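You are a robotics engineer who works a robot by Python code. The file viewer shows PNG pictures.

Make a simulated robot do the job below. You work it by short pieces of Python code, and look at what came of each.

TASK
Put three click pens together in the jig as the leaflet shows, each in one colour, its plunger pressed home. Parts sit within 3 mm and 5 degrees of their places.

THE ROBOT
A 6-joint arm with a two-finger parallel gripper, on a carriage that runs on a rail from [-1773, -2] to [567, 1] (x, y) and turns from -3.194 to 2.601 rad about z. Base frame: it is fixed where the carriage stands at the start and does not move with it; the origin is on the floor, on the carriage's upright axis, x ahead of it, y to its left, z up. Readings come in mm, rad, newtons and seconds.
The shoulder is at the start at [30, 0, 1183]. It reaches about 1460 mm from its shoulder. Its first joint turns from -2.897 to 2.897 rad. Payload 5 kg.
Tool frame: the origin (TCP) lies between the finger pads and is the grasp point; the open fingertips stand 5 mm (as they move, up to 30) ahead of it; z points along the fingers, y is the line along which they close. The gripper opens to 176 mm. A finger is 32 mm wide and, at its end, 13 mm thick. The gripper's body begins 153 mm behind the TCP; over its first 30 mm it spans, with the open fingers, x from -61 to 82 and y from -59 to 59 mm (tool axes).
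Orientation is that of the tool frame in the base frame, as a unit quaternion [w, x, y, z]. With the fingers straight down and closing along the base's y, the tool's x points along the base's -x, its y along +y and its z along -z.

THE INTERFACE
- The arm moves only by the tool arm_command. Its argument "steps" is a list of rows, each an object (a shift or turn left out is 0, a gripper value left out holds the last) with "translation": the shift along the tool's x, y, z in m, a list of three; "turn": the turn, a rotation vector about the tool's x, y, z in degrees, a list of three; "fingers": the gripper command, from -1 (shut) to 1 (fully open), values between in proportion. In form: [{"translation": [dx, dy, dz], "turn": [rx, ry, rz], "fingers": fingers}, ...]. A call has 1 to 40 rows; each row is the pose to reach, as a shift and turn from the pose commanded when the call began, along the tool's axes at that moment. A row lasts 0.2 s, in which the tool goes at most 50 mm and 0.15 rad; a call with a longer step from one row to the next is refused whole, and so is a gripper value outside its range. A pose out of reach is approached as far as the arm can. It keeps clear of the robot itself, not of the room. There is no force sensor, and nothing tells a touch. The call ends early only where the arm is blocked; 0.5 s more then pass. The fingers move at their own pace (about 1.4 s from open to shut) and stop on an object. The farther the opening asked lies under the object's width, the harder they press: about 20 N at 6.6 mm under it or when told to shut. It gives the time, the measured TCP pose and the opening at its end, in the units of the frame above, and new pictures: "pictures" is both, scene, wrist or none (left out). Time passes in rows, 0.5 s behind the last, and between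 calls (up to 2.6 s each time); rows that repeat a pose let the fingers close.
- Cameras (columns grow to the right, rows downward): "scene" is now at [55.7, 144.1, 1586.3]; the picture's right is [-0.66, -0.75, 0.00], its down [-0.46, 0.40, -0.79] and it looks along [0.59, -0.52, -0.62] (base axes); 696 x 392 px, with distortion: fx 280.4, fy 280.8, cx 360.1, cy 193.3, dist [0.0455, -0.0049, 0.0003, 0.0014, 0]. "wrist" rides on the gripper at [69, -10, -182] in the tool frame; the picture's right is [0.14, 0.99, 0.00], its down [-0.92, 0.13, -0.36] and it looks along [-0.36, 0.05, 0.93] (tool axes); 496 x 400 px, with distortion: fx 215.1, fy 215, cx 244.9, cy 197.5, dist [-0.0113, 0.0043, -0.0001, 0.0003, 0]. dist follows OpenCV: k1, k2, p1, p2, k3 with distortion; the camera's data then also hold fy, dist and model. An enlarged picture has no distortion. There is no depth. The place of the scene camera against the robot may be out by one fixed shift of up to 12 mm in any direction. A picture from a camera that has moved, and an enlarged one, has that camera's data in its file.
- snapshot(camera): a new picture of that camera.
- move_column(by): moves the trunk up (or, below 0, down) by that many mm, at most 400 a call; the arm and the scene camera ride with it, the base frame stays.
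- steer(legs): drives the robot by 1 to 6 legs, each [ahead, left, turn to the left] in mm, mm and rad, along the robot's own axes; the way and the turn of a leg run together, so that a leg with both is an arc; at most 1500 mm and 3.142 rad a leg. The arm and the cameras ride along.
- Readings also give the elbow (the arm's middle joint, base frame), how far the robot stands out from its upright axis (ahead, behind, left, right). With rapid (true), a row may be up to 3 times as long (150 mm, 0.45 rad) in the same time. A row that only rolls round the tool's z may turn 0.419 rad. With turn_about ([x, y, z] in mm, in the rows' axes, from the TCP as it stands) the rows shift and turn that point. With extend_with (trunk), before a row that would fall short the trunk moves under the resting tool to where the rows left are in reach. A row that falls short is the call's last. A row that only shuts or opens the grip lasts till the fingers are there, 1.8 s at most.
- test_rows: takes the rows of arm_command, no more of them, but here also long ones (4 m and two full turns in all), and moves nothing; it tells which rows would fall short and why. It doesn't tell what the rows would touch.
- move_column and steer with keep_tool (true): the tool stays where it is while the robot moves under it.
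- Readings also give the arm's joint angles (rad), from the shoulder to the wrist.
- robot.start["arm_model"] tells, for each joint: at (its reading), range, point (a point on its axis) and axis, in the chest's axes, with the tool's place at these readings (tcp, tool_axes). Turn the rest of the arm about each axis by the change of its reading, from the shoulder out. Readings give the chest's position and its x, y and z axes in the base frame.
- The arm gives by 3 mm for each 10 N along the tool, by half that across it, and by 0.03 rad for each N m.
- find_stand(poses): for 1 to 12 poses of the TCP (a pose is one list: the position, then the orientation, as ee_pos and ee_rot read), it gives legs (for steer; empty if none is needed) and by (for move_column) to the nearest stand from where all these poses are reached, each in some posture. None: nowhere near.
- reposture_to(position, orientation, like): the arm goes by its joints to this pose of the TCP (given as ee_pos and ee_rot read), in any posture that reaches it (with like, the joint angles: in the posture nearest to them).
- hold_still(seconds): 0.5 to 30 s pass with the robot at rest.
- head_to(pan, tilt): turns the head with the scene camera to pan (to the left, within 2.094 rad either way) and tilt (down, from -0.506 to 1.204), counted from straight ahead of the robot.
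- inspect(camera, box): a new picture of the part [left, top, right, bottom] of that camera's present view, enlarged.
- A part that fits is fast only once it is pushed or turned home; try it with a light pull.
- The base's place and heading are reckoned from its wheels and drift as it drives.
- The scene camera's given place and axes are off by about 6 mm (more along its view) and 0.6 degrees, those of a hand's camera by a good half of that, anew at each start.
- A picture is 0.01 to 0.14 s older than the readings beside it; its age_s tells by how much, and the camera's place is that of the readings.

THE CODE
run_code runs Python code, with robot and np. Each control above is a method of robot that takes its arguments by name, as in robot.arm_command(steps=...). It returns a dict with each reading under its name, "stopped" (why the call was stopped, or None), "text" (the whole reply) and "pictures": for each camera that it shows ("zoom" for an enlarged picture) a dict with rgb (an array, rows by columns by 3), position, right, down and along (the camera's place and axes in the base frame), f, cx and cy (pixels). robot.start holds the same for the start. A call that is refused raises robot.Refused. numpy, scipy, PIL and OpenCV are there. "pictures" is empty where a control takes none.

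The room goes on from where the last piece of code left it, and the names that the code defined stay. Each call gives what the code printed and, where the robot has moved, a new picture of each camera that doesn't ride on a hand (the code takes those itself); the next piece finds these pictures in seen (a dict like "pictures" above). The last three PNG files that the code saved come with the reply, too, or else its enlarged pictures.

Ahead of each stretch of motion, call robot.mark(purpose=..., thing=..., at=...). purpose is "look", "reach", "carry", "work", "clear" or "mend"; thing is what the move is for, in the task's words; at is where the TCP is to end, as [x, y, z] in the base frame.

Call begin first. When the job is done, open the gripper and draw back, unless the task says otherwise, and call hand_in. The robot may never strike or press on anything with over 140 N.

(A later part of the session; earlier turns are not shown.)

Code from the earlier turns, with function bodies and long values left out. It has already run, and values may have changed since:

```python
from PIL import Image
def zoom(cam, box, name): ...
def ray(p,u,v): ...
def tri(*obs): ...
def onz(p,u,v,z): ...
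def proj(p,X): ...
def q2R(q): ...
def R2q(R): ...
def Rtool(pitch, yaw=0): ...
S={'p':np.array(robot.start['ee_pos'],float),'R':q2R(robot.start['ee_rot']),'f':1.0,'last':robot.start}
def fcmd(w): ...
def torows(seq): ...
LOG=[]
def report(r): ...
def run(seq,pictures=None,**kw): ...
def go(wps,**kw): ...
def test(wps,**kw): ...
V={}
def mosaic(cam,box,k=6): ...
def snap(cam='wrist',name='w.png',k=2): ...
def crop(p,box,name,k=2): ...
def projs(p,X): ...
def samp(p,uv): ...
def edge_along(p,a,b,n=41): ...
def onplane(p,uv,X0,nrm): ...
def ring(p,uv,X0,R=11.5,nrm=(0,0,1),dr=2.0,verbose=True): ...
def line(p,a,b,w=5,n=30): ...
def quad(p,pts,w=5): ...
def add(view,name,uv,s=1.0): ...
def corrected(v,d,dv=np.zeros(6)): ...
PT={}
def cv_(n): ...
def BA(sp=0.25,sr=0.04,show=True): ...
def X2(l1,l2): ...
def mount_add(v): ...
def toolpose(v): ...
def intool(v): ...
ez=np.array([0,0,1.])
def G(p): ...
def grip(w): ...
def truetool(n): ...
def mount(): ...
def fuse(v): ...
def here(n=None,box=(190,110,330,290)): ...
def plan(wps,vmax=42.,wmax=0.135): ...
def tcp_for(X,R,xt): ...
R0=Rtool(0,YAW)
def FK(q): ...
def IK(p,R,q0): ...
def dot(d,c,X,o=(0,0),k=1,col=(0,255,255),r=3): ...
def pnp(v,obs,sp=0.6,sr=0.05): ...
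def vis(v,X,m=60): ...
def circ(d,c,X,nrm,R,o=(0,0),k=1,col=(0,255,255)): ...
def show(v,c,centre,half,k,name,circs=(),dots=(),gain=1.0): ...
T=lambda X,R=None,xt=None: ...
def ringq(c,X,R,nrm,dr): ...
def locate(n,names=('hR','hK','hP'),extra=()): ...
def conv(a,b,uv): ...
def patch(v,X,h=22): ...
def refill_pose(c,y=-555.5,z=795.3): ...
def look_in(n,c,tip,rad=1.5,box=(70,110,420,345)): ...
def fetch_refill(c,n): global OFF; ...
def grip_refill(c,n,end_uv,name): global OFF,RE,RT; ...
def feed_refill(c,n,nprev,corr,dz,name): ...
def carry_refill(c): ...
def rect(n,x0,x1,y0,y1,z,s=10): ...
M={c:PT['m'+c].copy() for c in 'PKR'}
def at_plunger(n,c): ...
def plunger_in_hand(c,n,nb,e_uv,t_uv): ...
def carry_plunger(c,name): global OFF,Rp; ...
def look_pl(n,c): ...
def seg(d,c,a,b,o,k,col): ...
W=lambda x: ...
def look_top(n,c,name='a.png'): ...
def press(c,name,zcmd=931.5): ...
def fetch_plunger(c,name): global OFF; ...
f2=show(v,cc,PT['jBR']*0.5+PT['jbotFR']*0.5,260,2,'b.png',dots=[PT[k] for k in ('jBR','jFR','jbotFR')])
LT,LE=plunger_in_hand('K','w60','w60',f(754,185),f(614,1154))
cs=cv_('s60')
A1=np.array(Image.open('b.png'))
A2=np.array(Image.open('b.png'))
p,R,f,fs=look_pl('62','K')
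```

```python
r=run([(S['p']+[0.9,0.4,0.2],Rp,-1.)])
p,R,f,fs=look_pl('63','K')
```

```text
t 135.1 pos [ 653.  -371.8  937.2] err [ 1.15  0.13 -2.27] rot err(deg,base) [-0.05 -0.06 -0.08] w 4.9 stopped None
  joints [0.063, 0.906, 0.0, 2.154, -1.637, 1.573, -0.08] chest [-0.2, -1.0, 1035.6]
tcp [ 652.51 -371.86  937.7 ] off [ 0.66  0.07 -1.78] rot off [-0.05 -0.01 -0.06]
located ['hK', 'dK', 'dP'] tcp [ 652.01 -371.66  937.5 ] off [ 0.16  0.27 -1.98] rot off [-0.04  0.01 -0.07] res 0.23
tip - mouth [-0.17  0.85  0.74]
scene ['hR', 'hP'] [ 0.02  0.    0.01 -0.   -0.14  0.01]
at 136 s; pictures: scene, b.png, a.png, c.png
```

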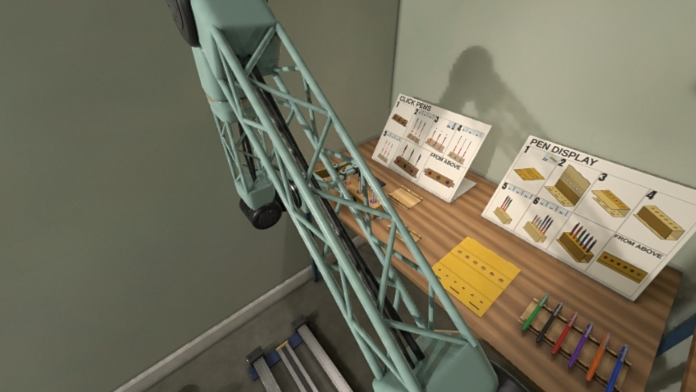

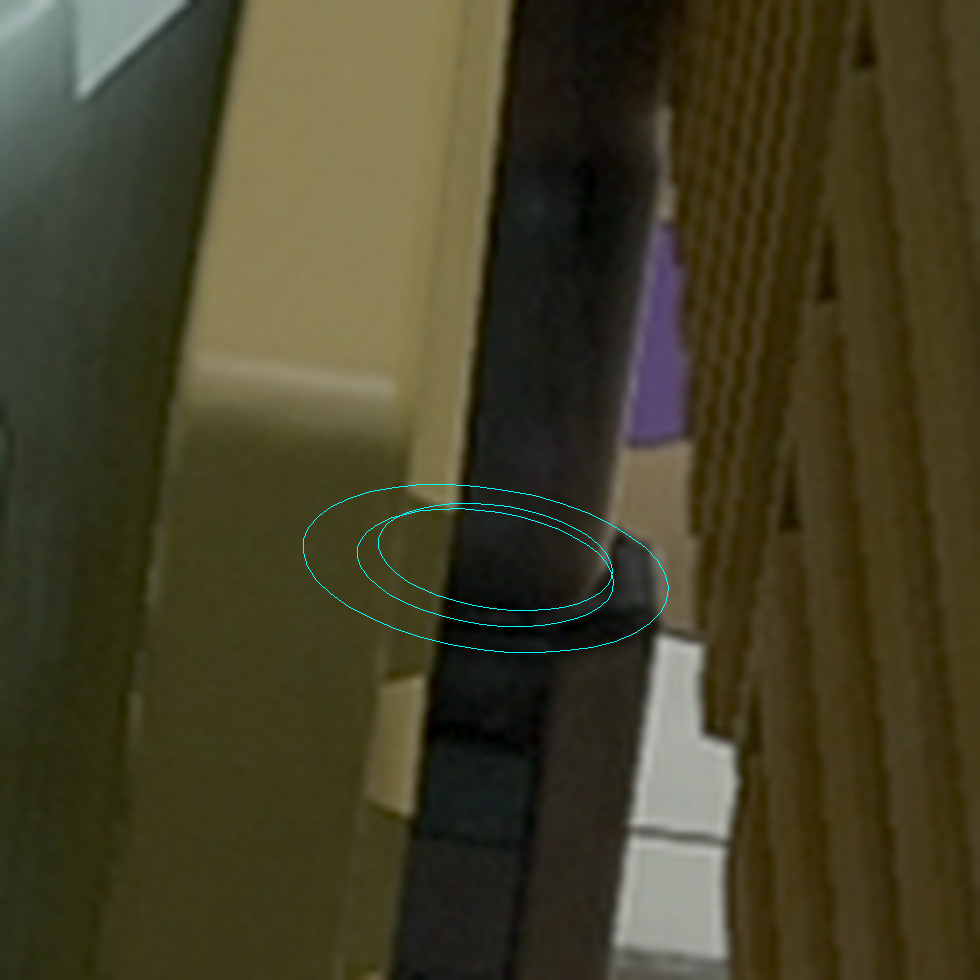

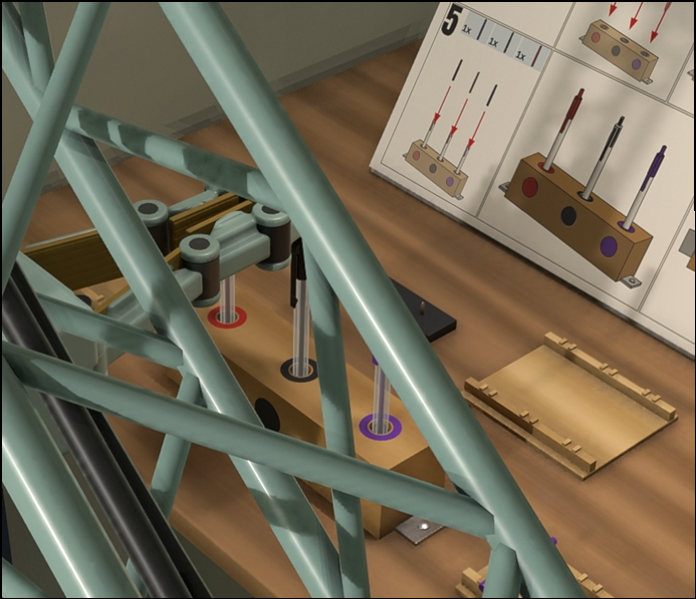

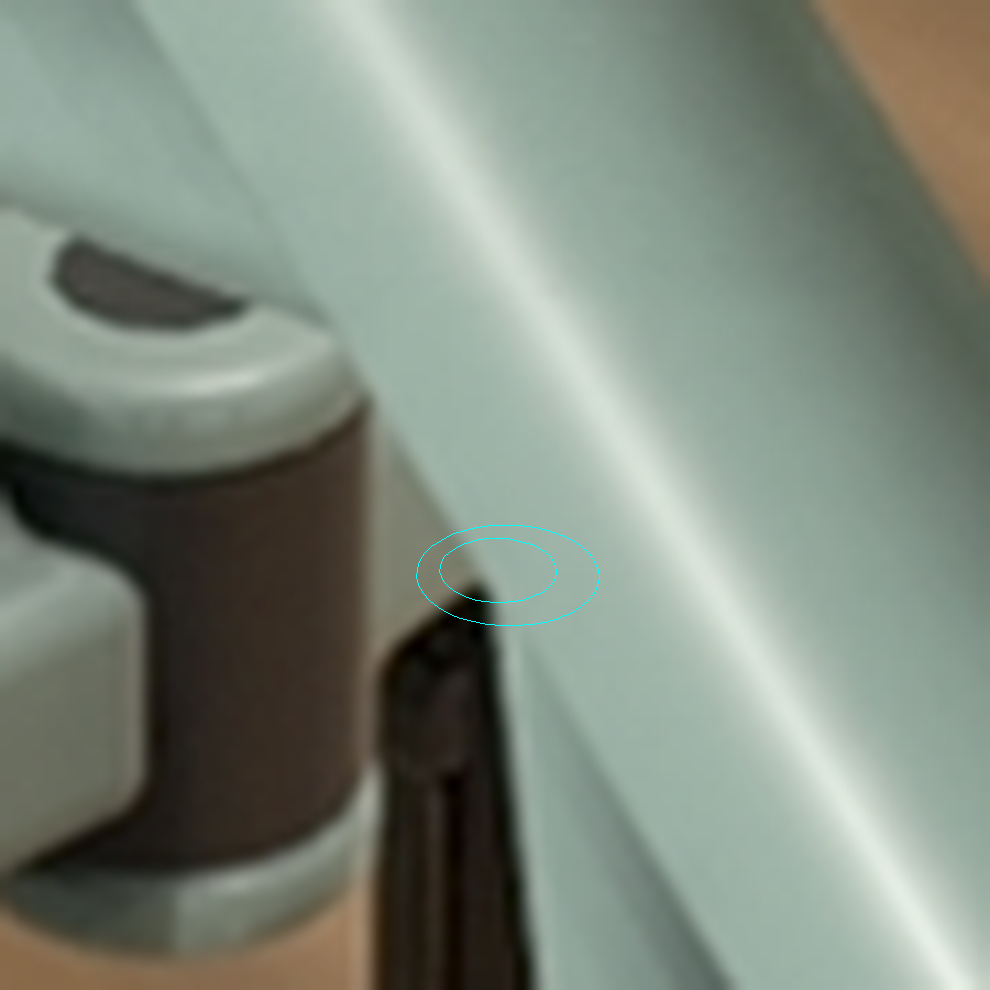

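```python
p0=S['p']+[0,-0.4,0]
r=run([(p0-[0,0,z],Rp,-1.) for z in (2,4.5,7.5,10)])
p,R,f,fs=look_pl('64','K')
```

```text
t 136.7 pos [ 651.4 -372.1  927.4] err [-0.45  0.23 -2.07] rot err(deg,base) [ 0.01  0.   -0.14] w 4.9 stopped None
  joints [0.063, 0.923, 0.0, 2.15, -1.637, 1.574, -0.068] chest [-0.2, -1.0, 1035.6]
tcp [ 650.75 -371.61  927.44] off [-1.11  0.72 -2.04] rot off [ 0.02  0.03 -0.12]
located ['hK', 'dK'] tcp [ 651.57 -372.52  928.07] off [-0.29 -0.19 -1.4 ] rot off [-0.01  0.02 -0.1 ] res 0.26
tip - mouth [-0.63  0.01 -8.7 ]
scene ['hP'] [ 0.02  0.   -0.    0.01 -0.14  0.  ]
at 137 s; pictures: scene, b.png, a.png, c.png
```

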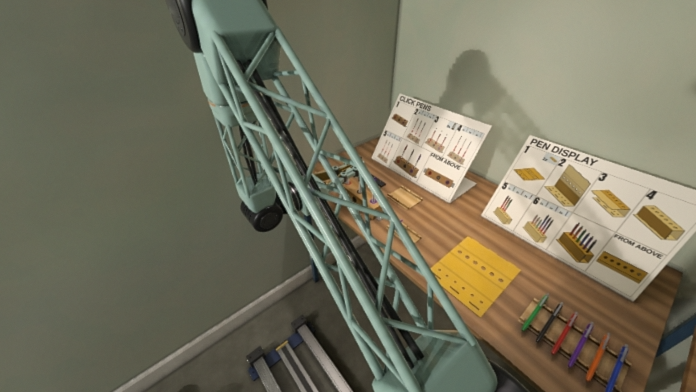

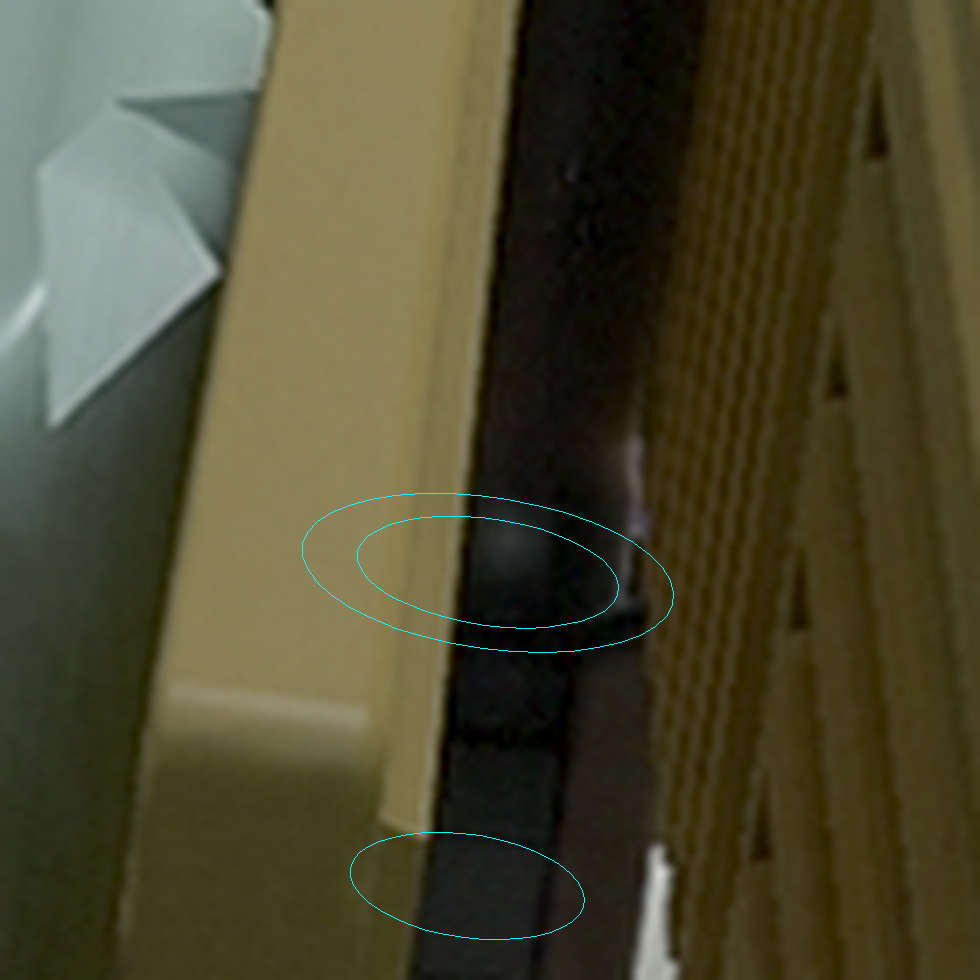

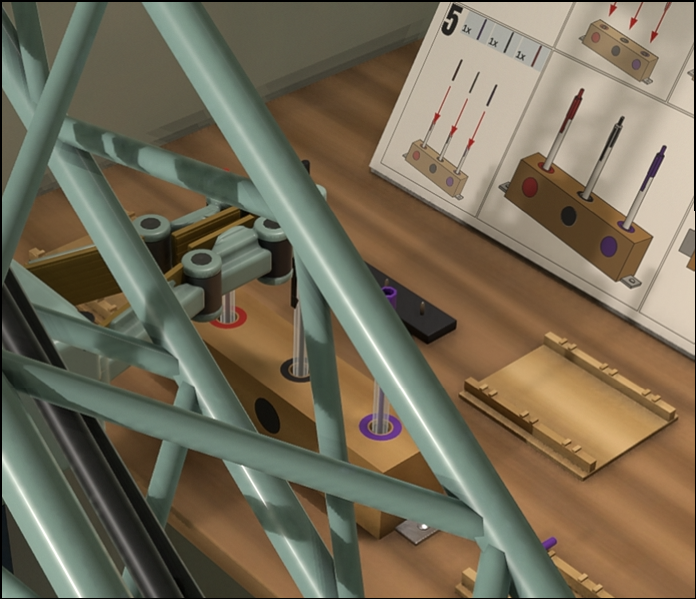

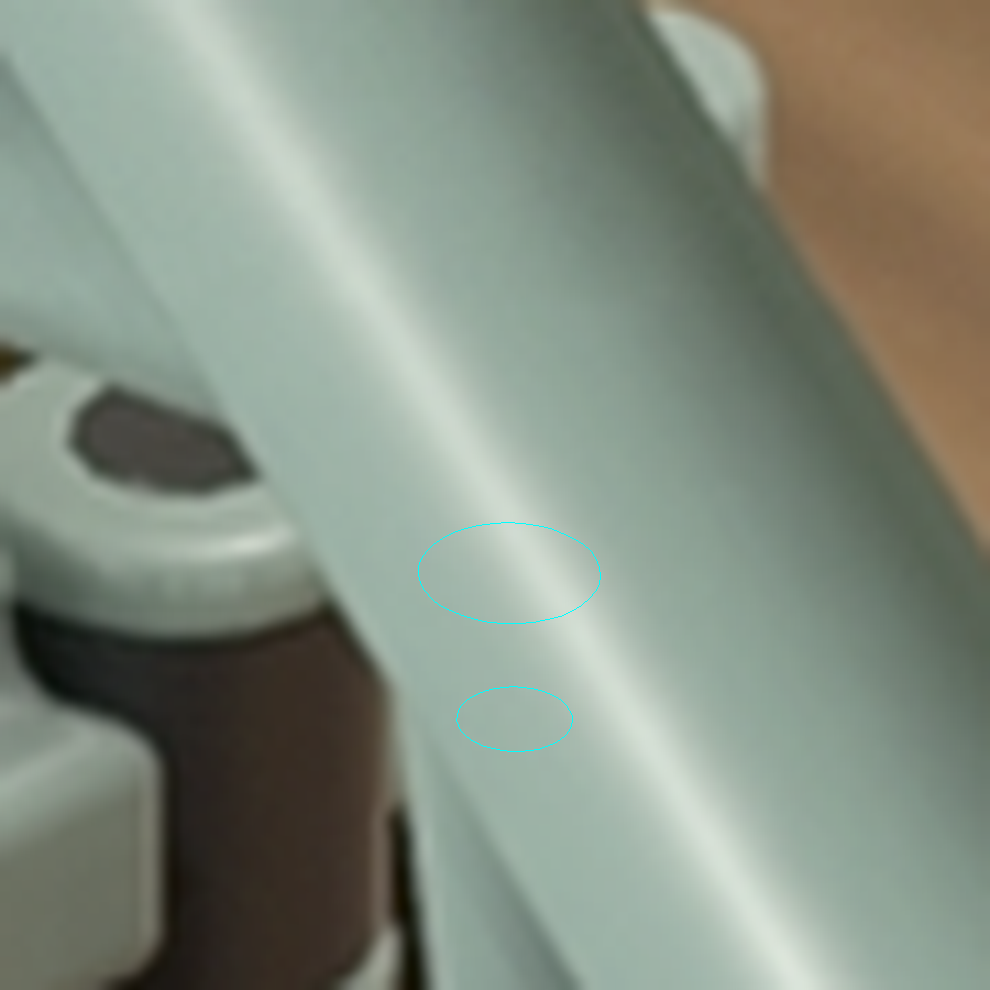

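```python
ims=[]
for n in ('w61','w64'):
    t=intool(V[n]);u=projs(t,LE)[0]
    a=np.array(Image.fromarray(V[n]['rgb']).crop((int(u[0]-100),int(u[1]-70),int(u[0]+100),int(u[1]+330))))
    ims.append((255*(a/255.)**(1/1.6)).astype(np.uint8));print(u)
Image.fromarray(np.hstack(ims)).resize((1000,1000),Image.LANCZOS).save('a.png')
```

```text
[1076.    196.47]
[1076.    196.47]
at 137 s; pictures: a.png
```

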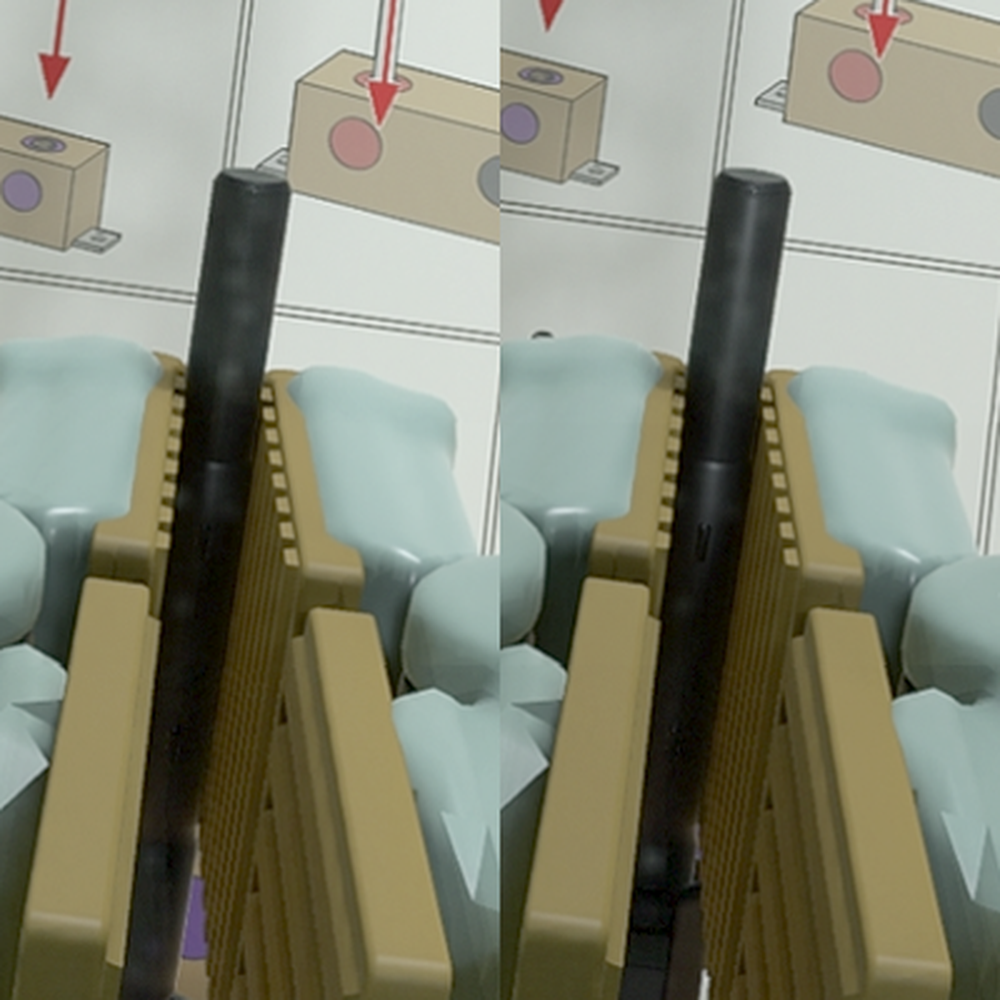

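```python
r=grip(15)
g=look_top('65','K')
```

```text
t 137.5 pos [ 651.5 -372.1  927.4] err [-0.35  0.23 -2.07] rot err(deg,base) [ 0.01  0.   -0.14] w 14.7 stopped None
  joints [0.063, 0.922, 0.0, 2.15, -1.637, 1.573, -0.068] chest [-0.2, -1.0, 1035.6]
tcp [ 650.83 -371.63  927.42] off [-1.03  0.69 -2.05] rot off [ 0.04  0.03 -0.13]
located ['hK', 'dK', 'dP'] tcp [ 651.8  -372.41  927.69] off [-0.06 -0.08 -1.78] rot off [ 0.02  0.02 -0.1 ] res 0.18
at 138 s; pictures: scene, a.png
```

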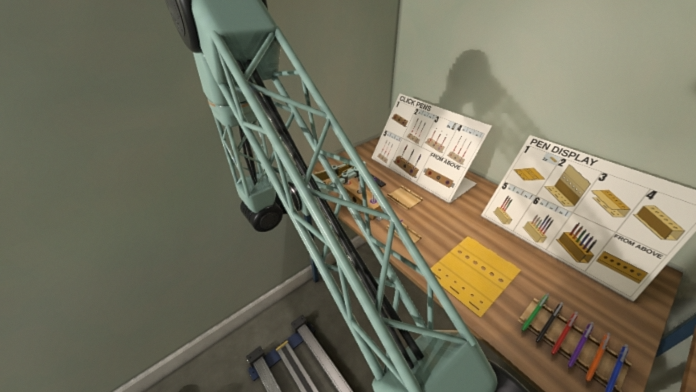

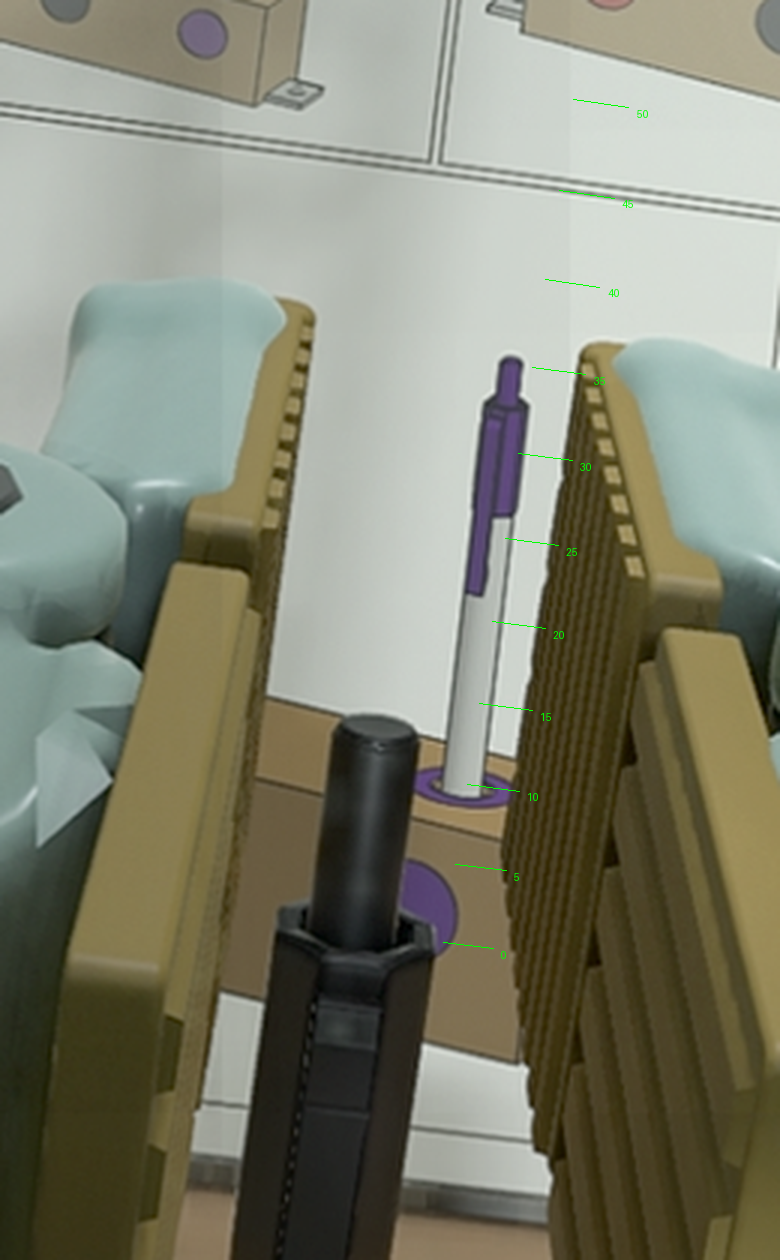

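```python
print(g(377,729), g(357,930))
print(len(LOG))
for l in LOG[-24:]:
    print(np.round(l[0],1),l[2],l[4])
```

```text
[ 0.61  0.   12.66] [0.08 0.   0.08]
71
[ 722.  -370.2  930.8] [722.1, -370.7, 930.3] 3.2
[ 722.  -370.2  930.8] [721.8, -371.0, 930.3] 16.1
[ 407.  -402.4  980. ] [407.9, -404.0, 979.8] 16.1
[ 407.  -402.7  797.7] [406.3, -403.6, 795.9] 16.1
[ 407.7 -403.5  797.7] [407.9, -403.0, 795.9] 5.3
[ 722.1 -372.6  941.3] [721.2, -372.2, 939.4] 5.3
[ 722.7 -373.2  939.1] [721.9, -373.2, 937.3] 5.3
[ 722.9 -373.1  929.1] [722.1, -373.3, 926.5] 5.3
[ 722.9 -373.1  929.1] [722.5, -373.3, 926.4] 15.0
[ 722.9 -373.1  931.5] [723.6, -374.7, 930.2] 0.0
[ 722.9 -373.1  928.5] [721.4, -374.0, 927.4] 0.0
[ 722.9 -373.1  925.5] [722.2, -372.5, 927.2] 0.0
[ 722.9 -373.1  923.7] [722.2, -372.5, 927.1] 0.0
[ 722.9 -373.1  941. ] [723.7, -373.0, 939.8] 14.7
[ 722.4 -373.1  929.7] [721.8, -373.8, 926.9] 4.9
[ 722.4 -373.1  932.7] [723.2, -373.6, 931.4] 4.9
[ 722.4 -373.1  929.4] [722.8, -373.5, 927.5] 16.1
[ 442.6 -403.4  797.8] [441.6, -403.7, 795.5] 16.1
[ 442.6 -403.4  797.8] [441.7, -403.7, 795.4] 4.9
[ 651.9 -372.3  941.3] [653.4, -373.7, 938.8] 4.9
[ 651.  -372.3  939.3] [650.1, -372.7, 936.0] 4.9
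[ 651.9 -371.9  939.5] [653.0, -371.8, 937.2] 4.9
[ 651.9 -372.3  929.5] [651.4, -372.1, 927.4] 4.9
[ 651.9 -372.3  929.5] [651.5, -372.1, 927.4] 14.7
at 138 s; pictures: none, as the robot has not moved
```

```python
def press(c,name,zcmd=923.7,top=943.0,dxy=(0,0)):
    x,y=S['p'][:2]+np.array(dxy);z0=S['p'][2]
    robot.mark(purpose='work',thing=name,at=[float(x),float(y),zcmd])
    seq=[(np.array([x,y,(z0+top)/2+2]),R0,S['f']),(np.array([x,y,top]),R0,S['f']),(np.array([x,y,top]),R0,-1.0)]
    seq+=[(np.array([x,y,z]),R0,-1.0) for z in (940,937,934,931,928,925.5,zcmd)]
    return run(seq)
r=press('K','black plunger',dxy=(0.3,-0.4))
g=look_top('66','K')
```

```text
t 140.3 pos [ 653.  -371.4  925.9] err [0.85 1.33 2.2 ] rot err(deg,base) [-1.09 -0.29 -0.19] w 0.0 stopped None
  joints [0.063, 0.932, 0.0, 2.145, -1.637, 1.585, -0.059] chest [-0.7, -0.7, 1035.8]
tcp [ 652.64 -371.31  926.57] off [0.48 1.41 2.87] rot off [-1.11 -0.22 -0.14]
located ['hK', 'dK'] tcp [ 652.55 -371.36  926.68] off [0.4  1.36 2.98] rot off [-1.11 -0.22 -0.14] res 0.07
at 140 s; pictures: scene, a.png
```

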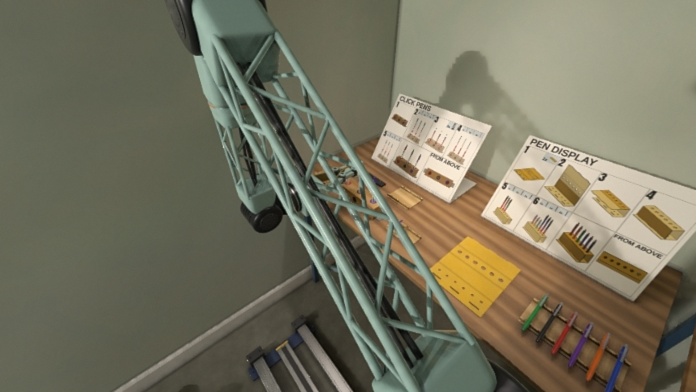

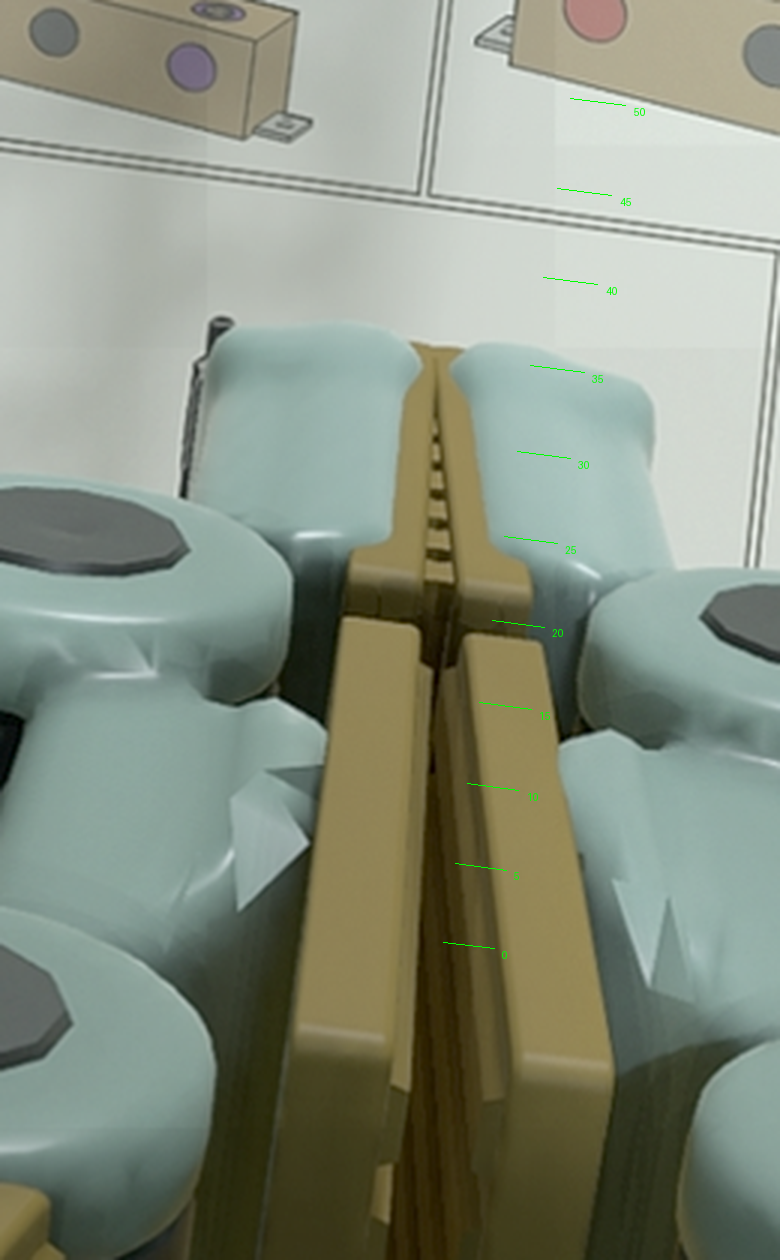

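```python
x,y=S['p'][:2]
robot.mark(purpose='clear',thing='black plunger',at=[float(x),float(y),943.0])
r=run([(np.array([x,y,z]),R0,-1.0) for z in (927,930.5,934,937.5,941)]+[(np.array([x,y,943.]),R0,fcmd(16))])
g=look_top('67','K')
```

```text
t 142.0 pos [ 651.4 -372.7  941. ] err [-0.75  0.03 -2.  ] rot err(deg,base) [-0.23 -0.   -0.02] w 15.8 stopped None
  joints [0.065, 0.899, 0.0, 2.157, -1.639, 1.567, -0.086] chest [-0.2, -1.0, 1035.6]
tcp [ 651.83 -373.02  940.79] off [-0.33 -0.29 -2.21] rot off [-0.14 -0.04 -0.03]
located ['hK', 'dK', 'dP'] tcp [ 651.56 -373.31  941.04] off [-0.6  -0.58 -1.96] rot off [-0.15 -0.03 -0.03] res 0.13
at 142 s; pictures: scene, a.png
```

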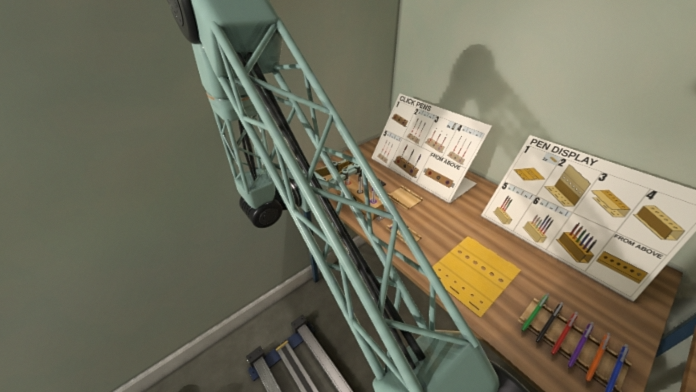

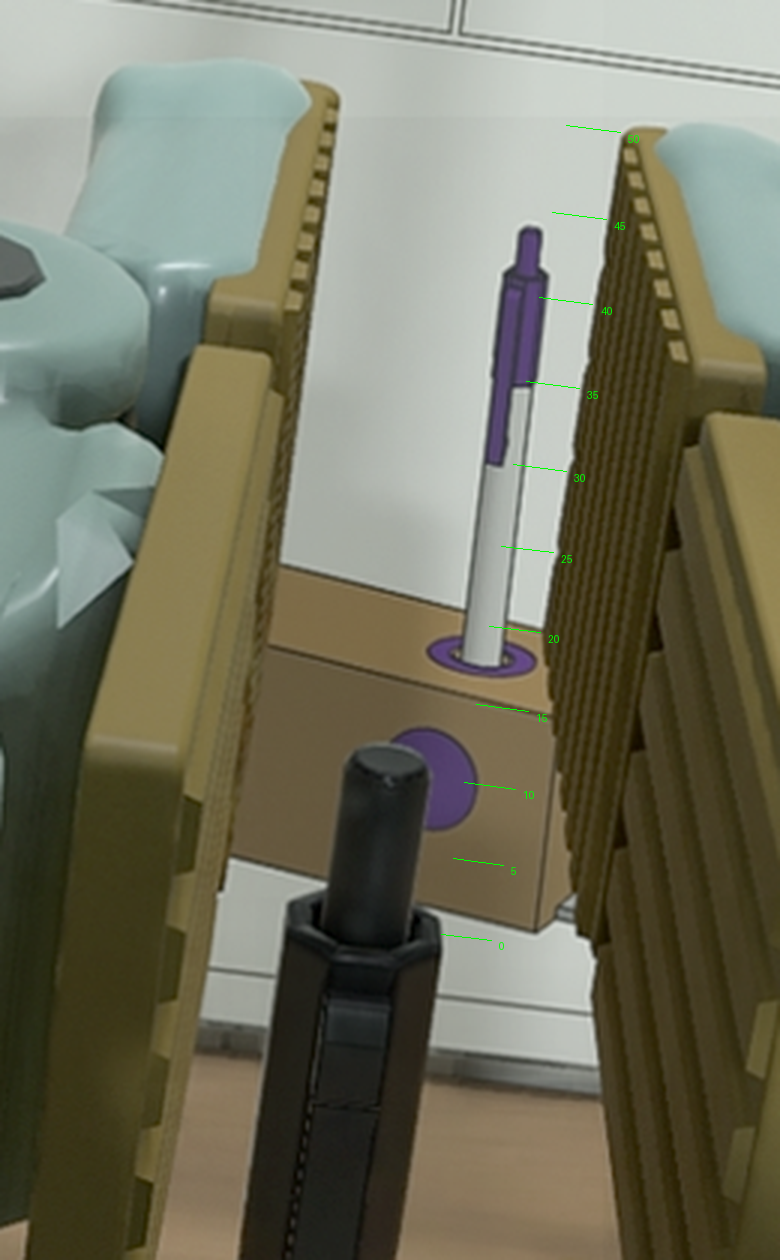

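```python
print(g(389,762), g(364,927))
```

```text
[-0.43  0.   10.69] [-0.38  0.   -0.18]
at 142 s; pictures: none, as the robot has not moved
```

```python
r=fetch_plunger('P','purple plunger')
f=at_plunger('w68','P')
```

```text
lowest over pens [934. 942. 939. 936. 933. 931. 929. 923. 999. 999. 999. 999. 999. 999. 999. 999. 999. 999. 999.]
t 146.6 pos [ 476.8 -404.6  797. ] err [-0.9 -1.2 -0.8] rot err(deg,base) [0.16 0.   0.07] w 15.8 stopped None
  joints [0.735, 0.581, 0.0, 2.199, 0.003, 0.361, -2.314] chest [-0.2, -0.9, 1035.7]
tcp [ 476.95 -404.3   796.53] off [-0.75 -0.9  -1.27] rot off [0.08 0.   0.03]
located ['hP'] tcp [ 477.74 -403.88  797.08] off [ 0.05 -0.48 -0.72] rot off [ 0.1  -0.02  0.03] res 0.06
[array([-29.29,   0.48,  21.89]), array([28.97,  0.62, 22.17])]
at 147 s; pictures: scene, a.png
```

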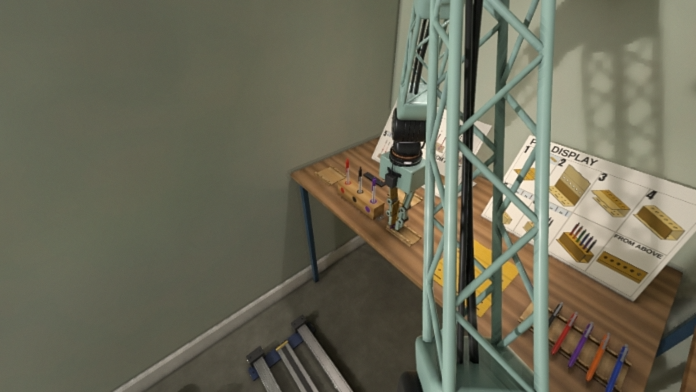

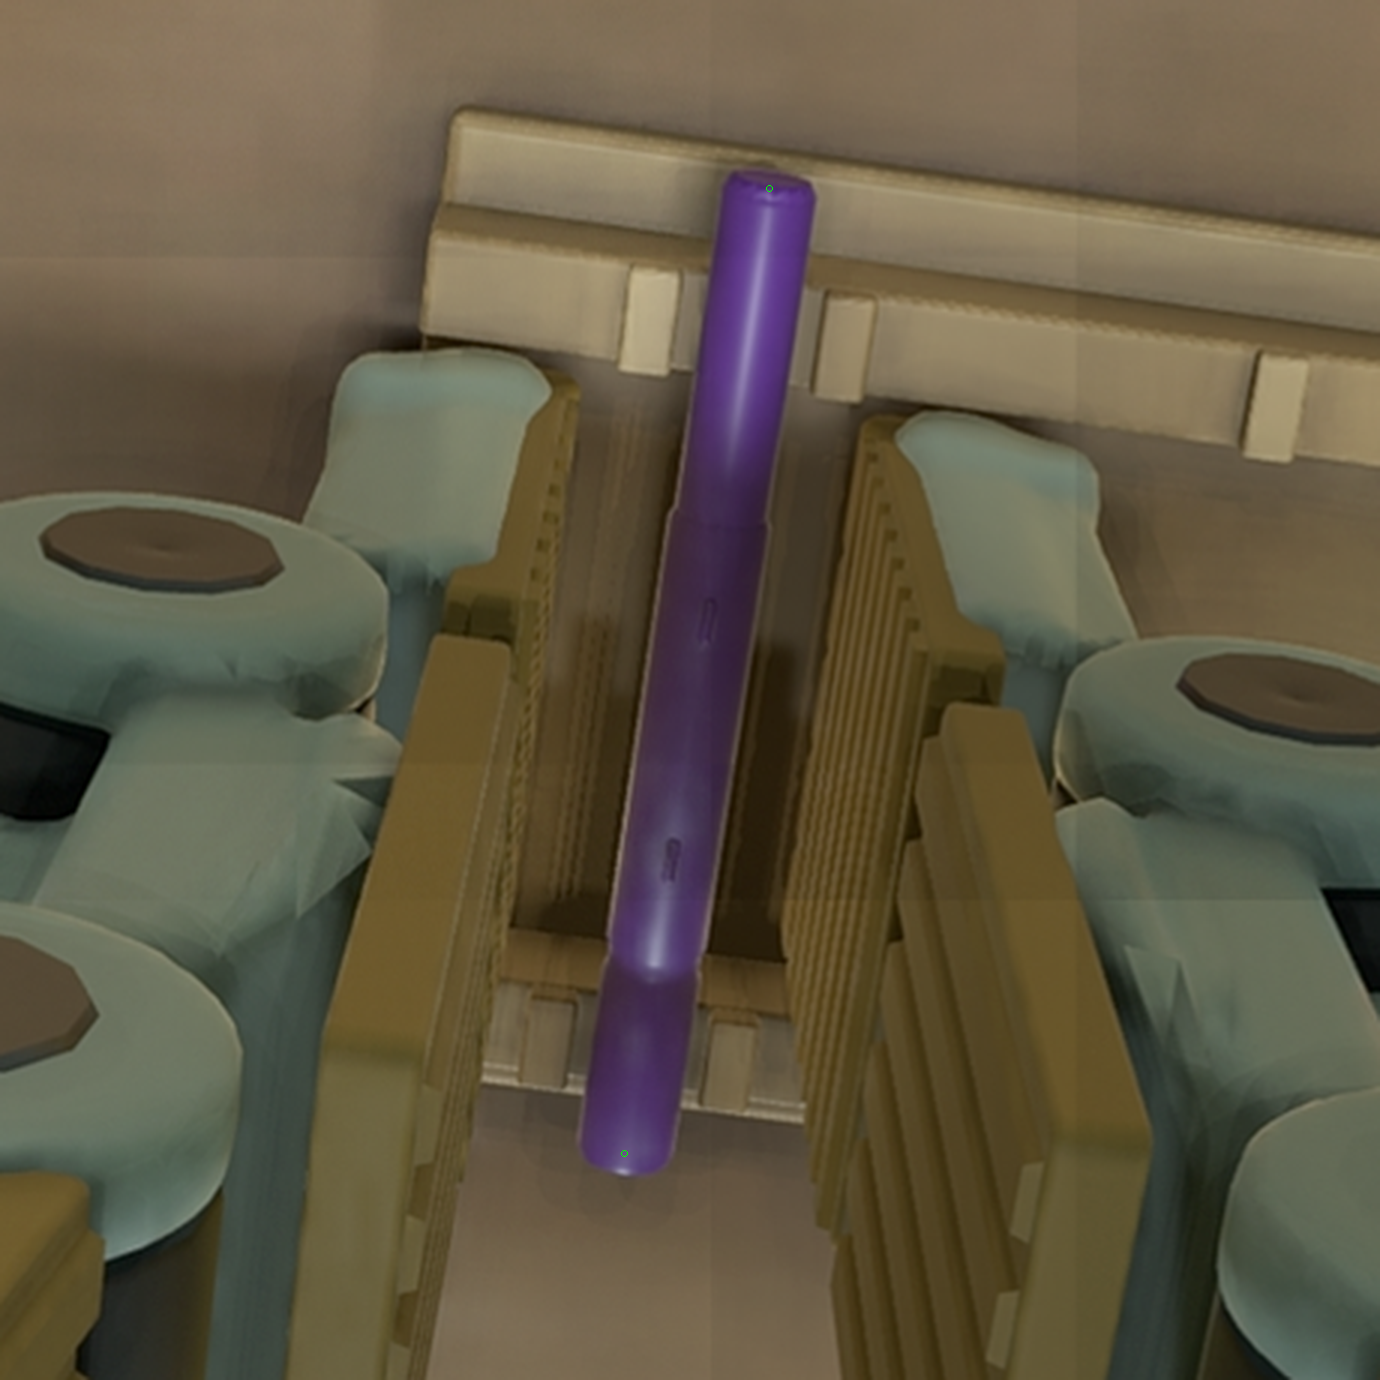

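```python
r=grip(0)
v=here('w69',(0,110,330,290));p,R=locate('w69');cc=cv_('w69')
ks=['plP tip','plP end']
f=show(v,cc,(PT[ks[0]]+PT[ks[1]])/2,230,3,'a.png',dots=[PT[k] for k in ks],gain=1.2)
```

```text
t 147.3 pos [ 476.9 -404.7  796.8] err [-0.8 -1.3 -1. ] rot err(deg,base) [ 0.08 -0.08  0.07] w 5.3 stopped None
  joints [0.735, 0.581, 0.0, 2.199, 0.003, 0.361, -2.313] chest [-0.2, -1.0, 1035.6]
tcp [ 477.05 -404.41  796.32] off [-0.65 -1.01 -1.48] rot off [ 0.05 -0.03  0.03]
located ['hK', 'hP'] tcp [ 477.6  -403.88  796.75] off [-0.09 -0.48 -1.05] rot off [ 0.07 -0.04  0.02] res 0.13
at 147 s; pictures: scene, a.png
```

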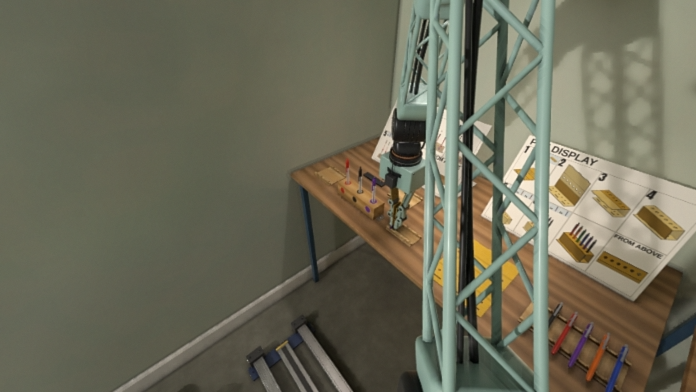

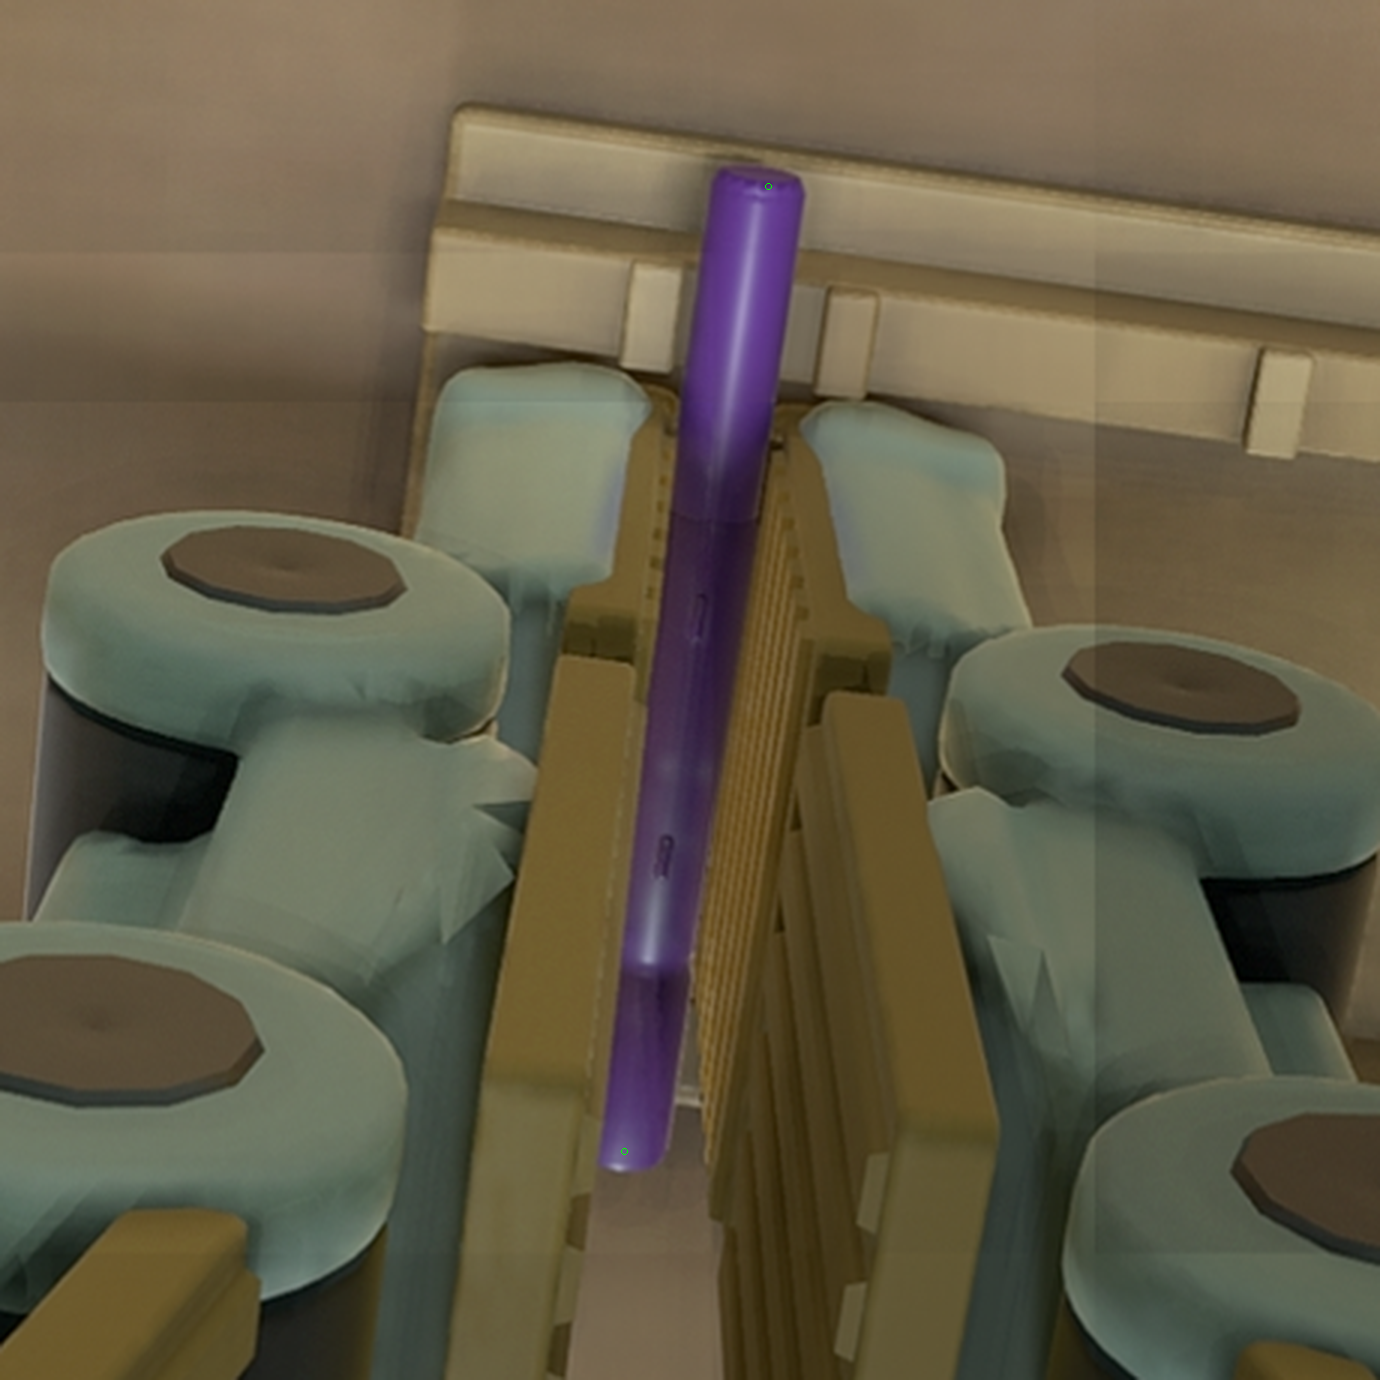

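```python
LT,LE=plunger_in_hand('P','w69','w69',f(759,183),f(618,1150))
M['P']=M['P']+[0.3,0.3,0]
print(LT,LE)
assert abs(LT[1])<0.5 and abs(LE[1])<0.5 and 57<np.linalg.norm(LT-LE)<59.5
r=carry_plunger('P','purple plunger')
p,R,f,fs=look_pl('70','P')
```

```text
tip [-29.29  -0.01  21.54] end [29.05 -0.05 21.86] len 58.33975766618818
[-29.29  -0.01  21.54] [29.05 -0.05 21.86]
axis in base [-0. -0. -1.]
tip path [[512.0, -378.0, 890.0], [522.0, -380.0, 909.0], [528.0, -382.0, 915.0], [533.0, -383.0, 918.0], [538.0, -385.0, 922.0], [543.0, -386.0, 927.0], [548.0, -387.0, 932.0], [554.0, -389.0, 938.0], [562.0, -390.0, 939.0], [574.0, -393.0, 930.0], [581.0, -394.0, 922.0], [582.0, -394.0, 915.0], [582.0, -394.0, 913.0]]
t 151.3 pos [ 582.  -373.   939.7] err [ 0.22 -0.65 -2.24] rot err(deg,base) [-0.21  0.06  0.27] w 5.3 stopped None
  joints [0.073, 0.887, 0.0, 2.311, -1.651, 1.583, 0.056] chest [-0.3, -1.0, 1035.7]
tcp [ 581.47 -372.54  940.58] off [-0.31 -0.18 -1.36] rot off [-0.15  0.04  0.23]
located ['hR', 'hP', 'dR', 'dP'] tcp [ 582.17 -373.12  941.06] off [ 0.39 -0.77 -0.88] rot off [-0.17  0.04  0.27] res 0.34
tip - mouth [ 0.17 -0.65  3.68]
scene ['hK'] [ 0.02  0.   -0.    0.02 -0.16 -0.  ]
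at 151 s; pictures: scene, b.png, a.png, c.png
```

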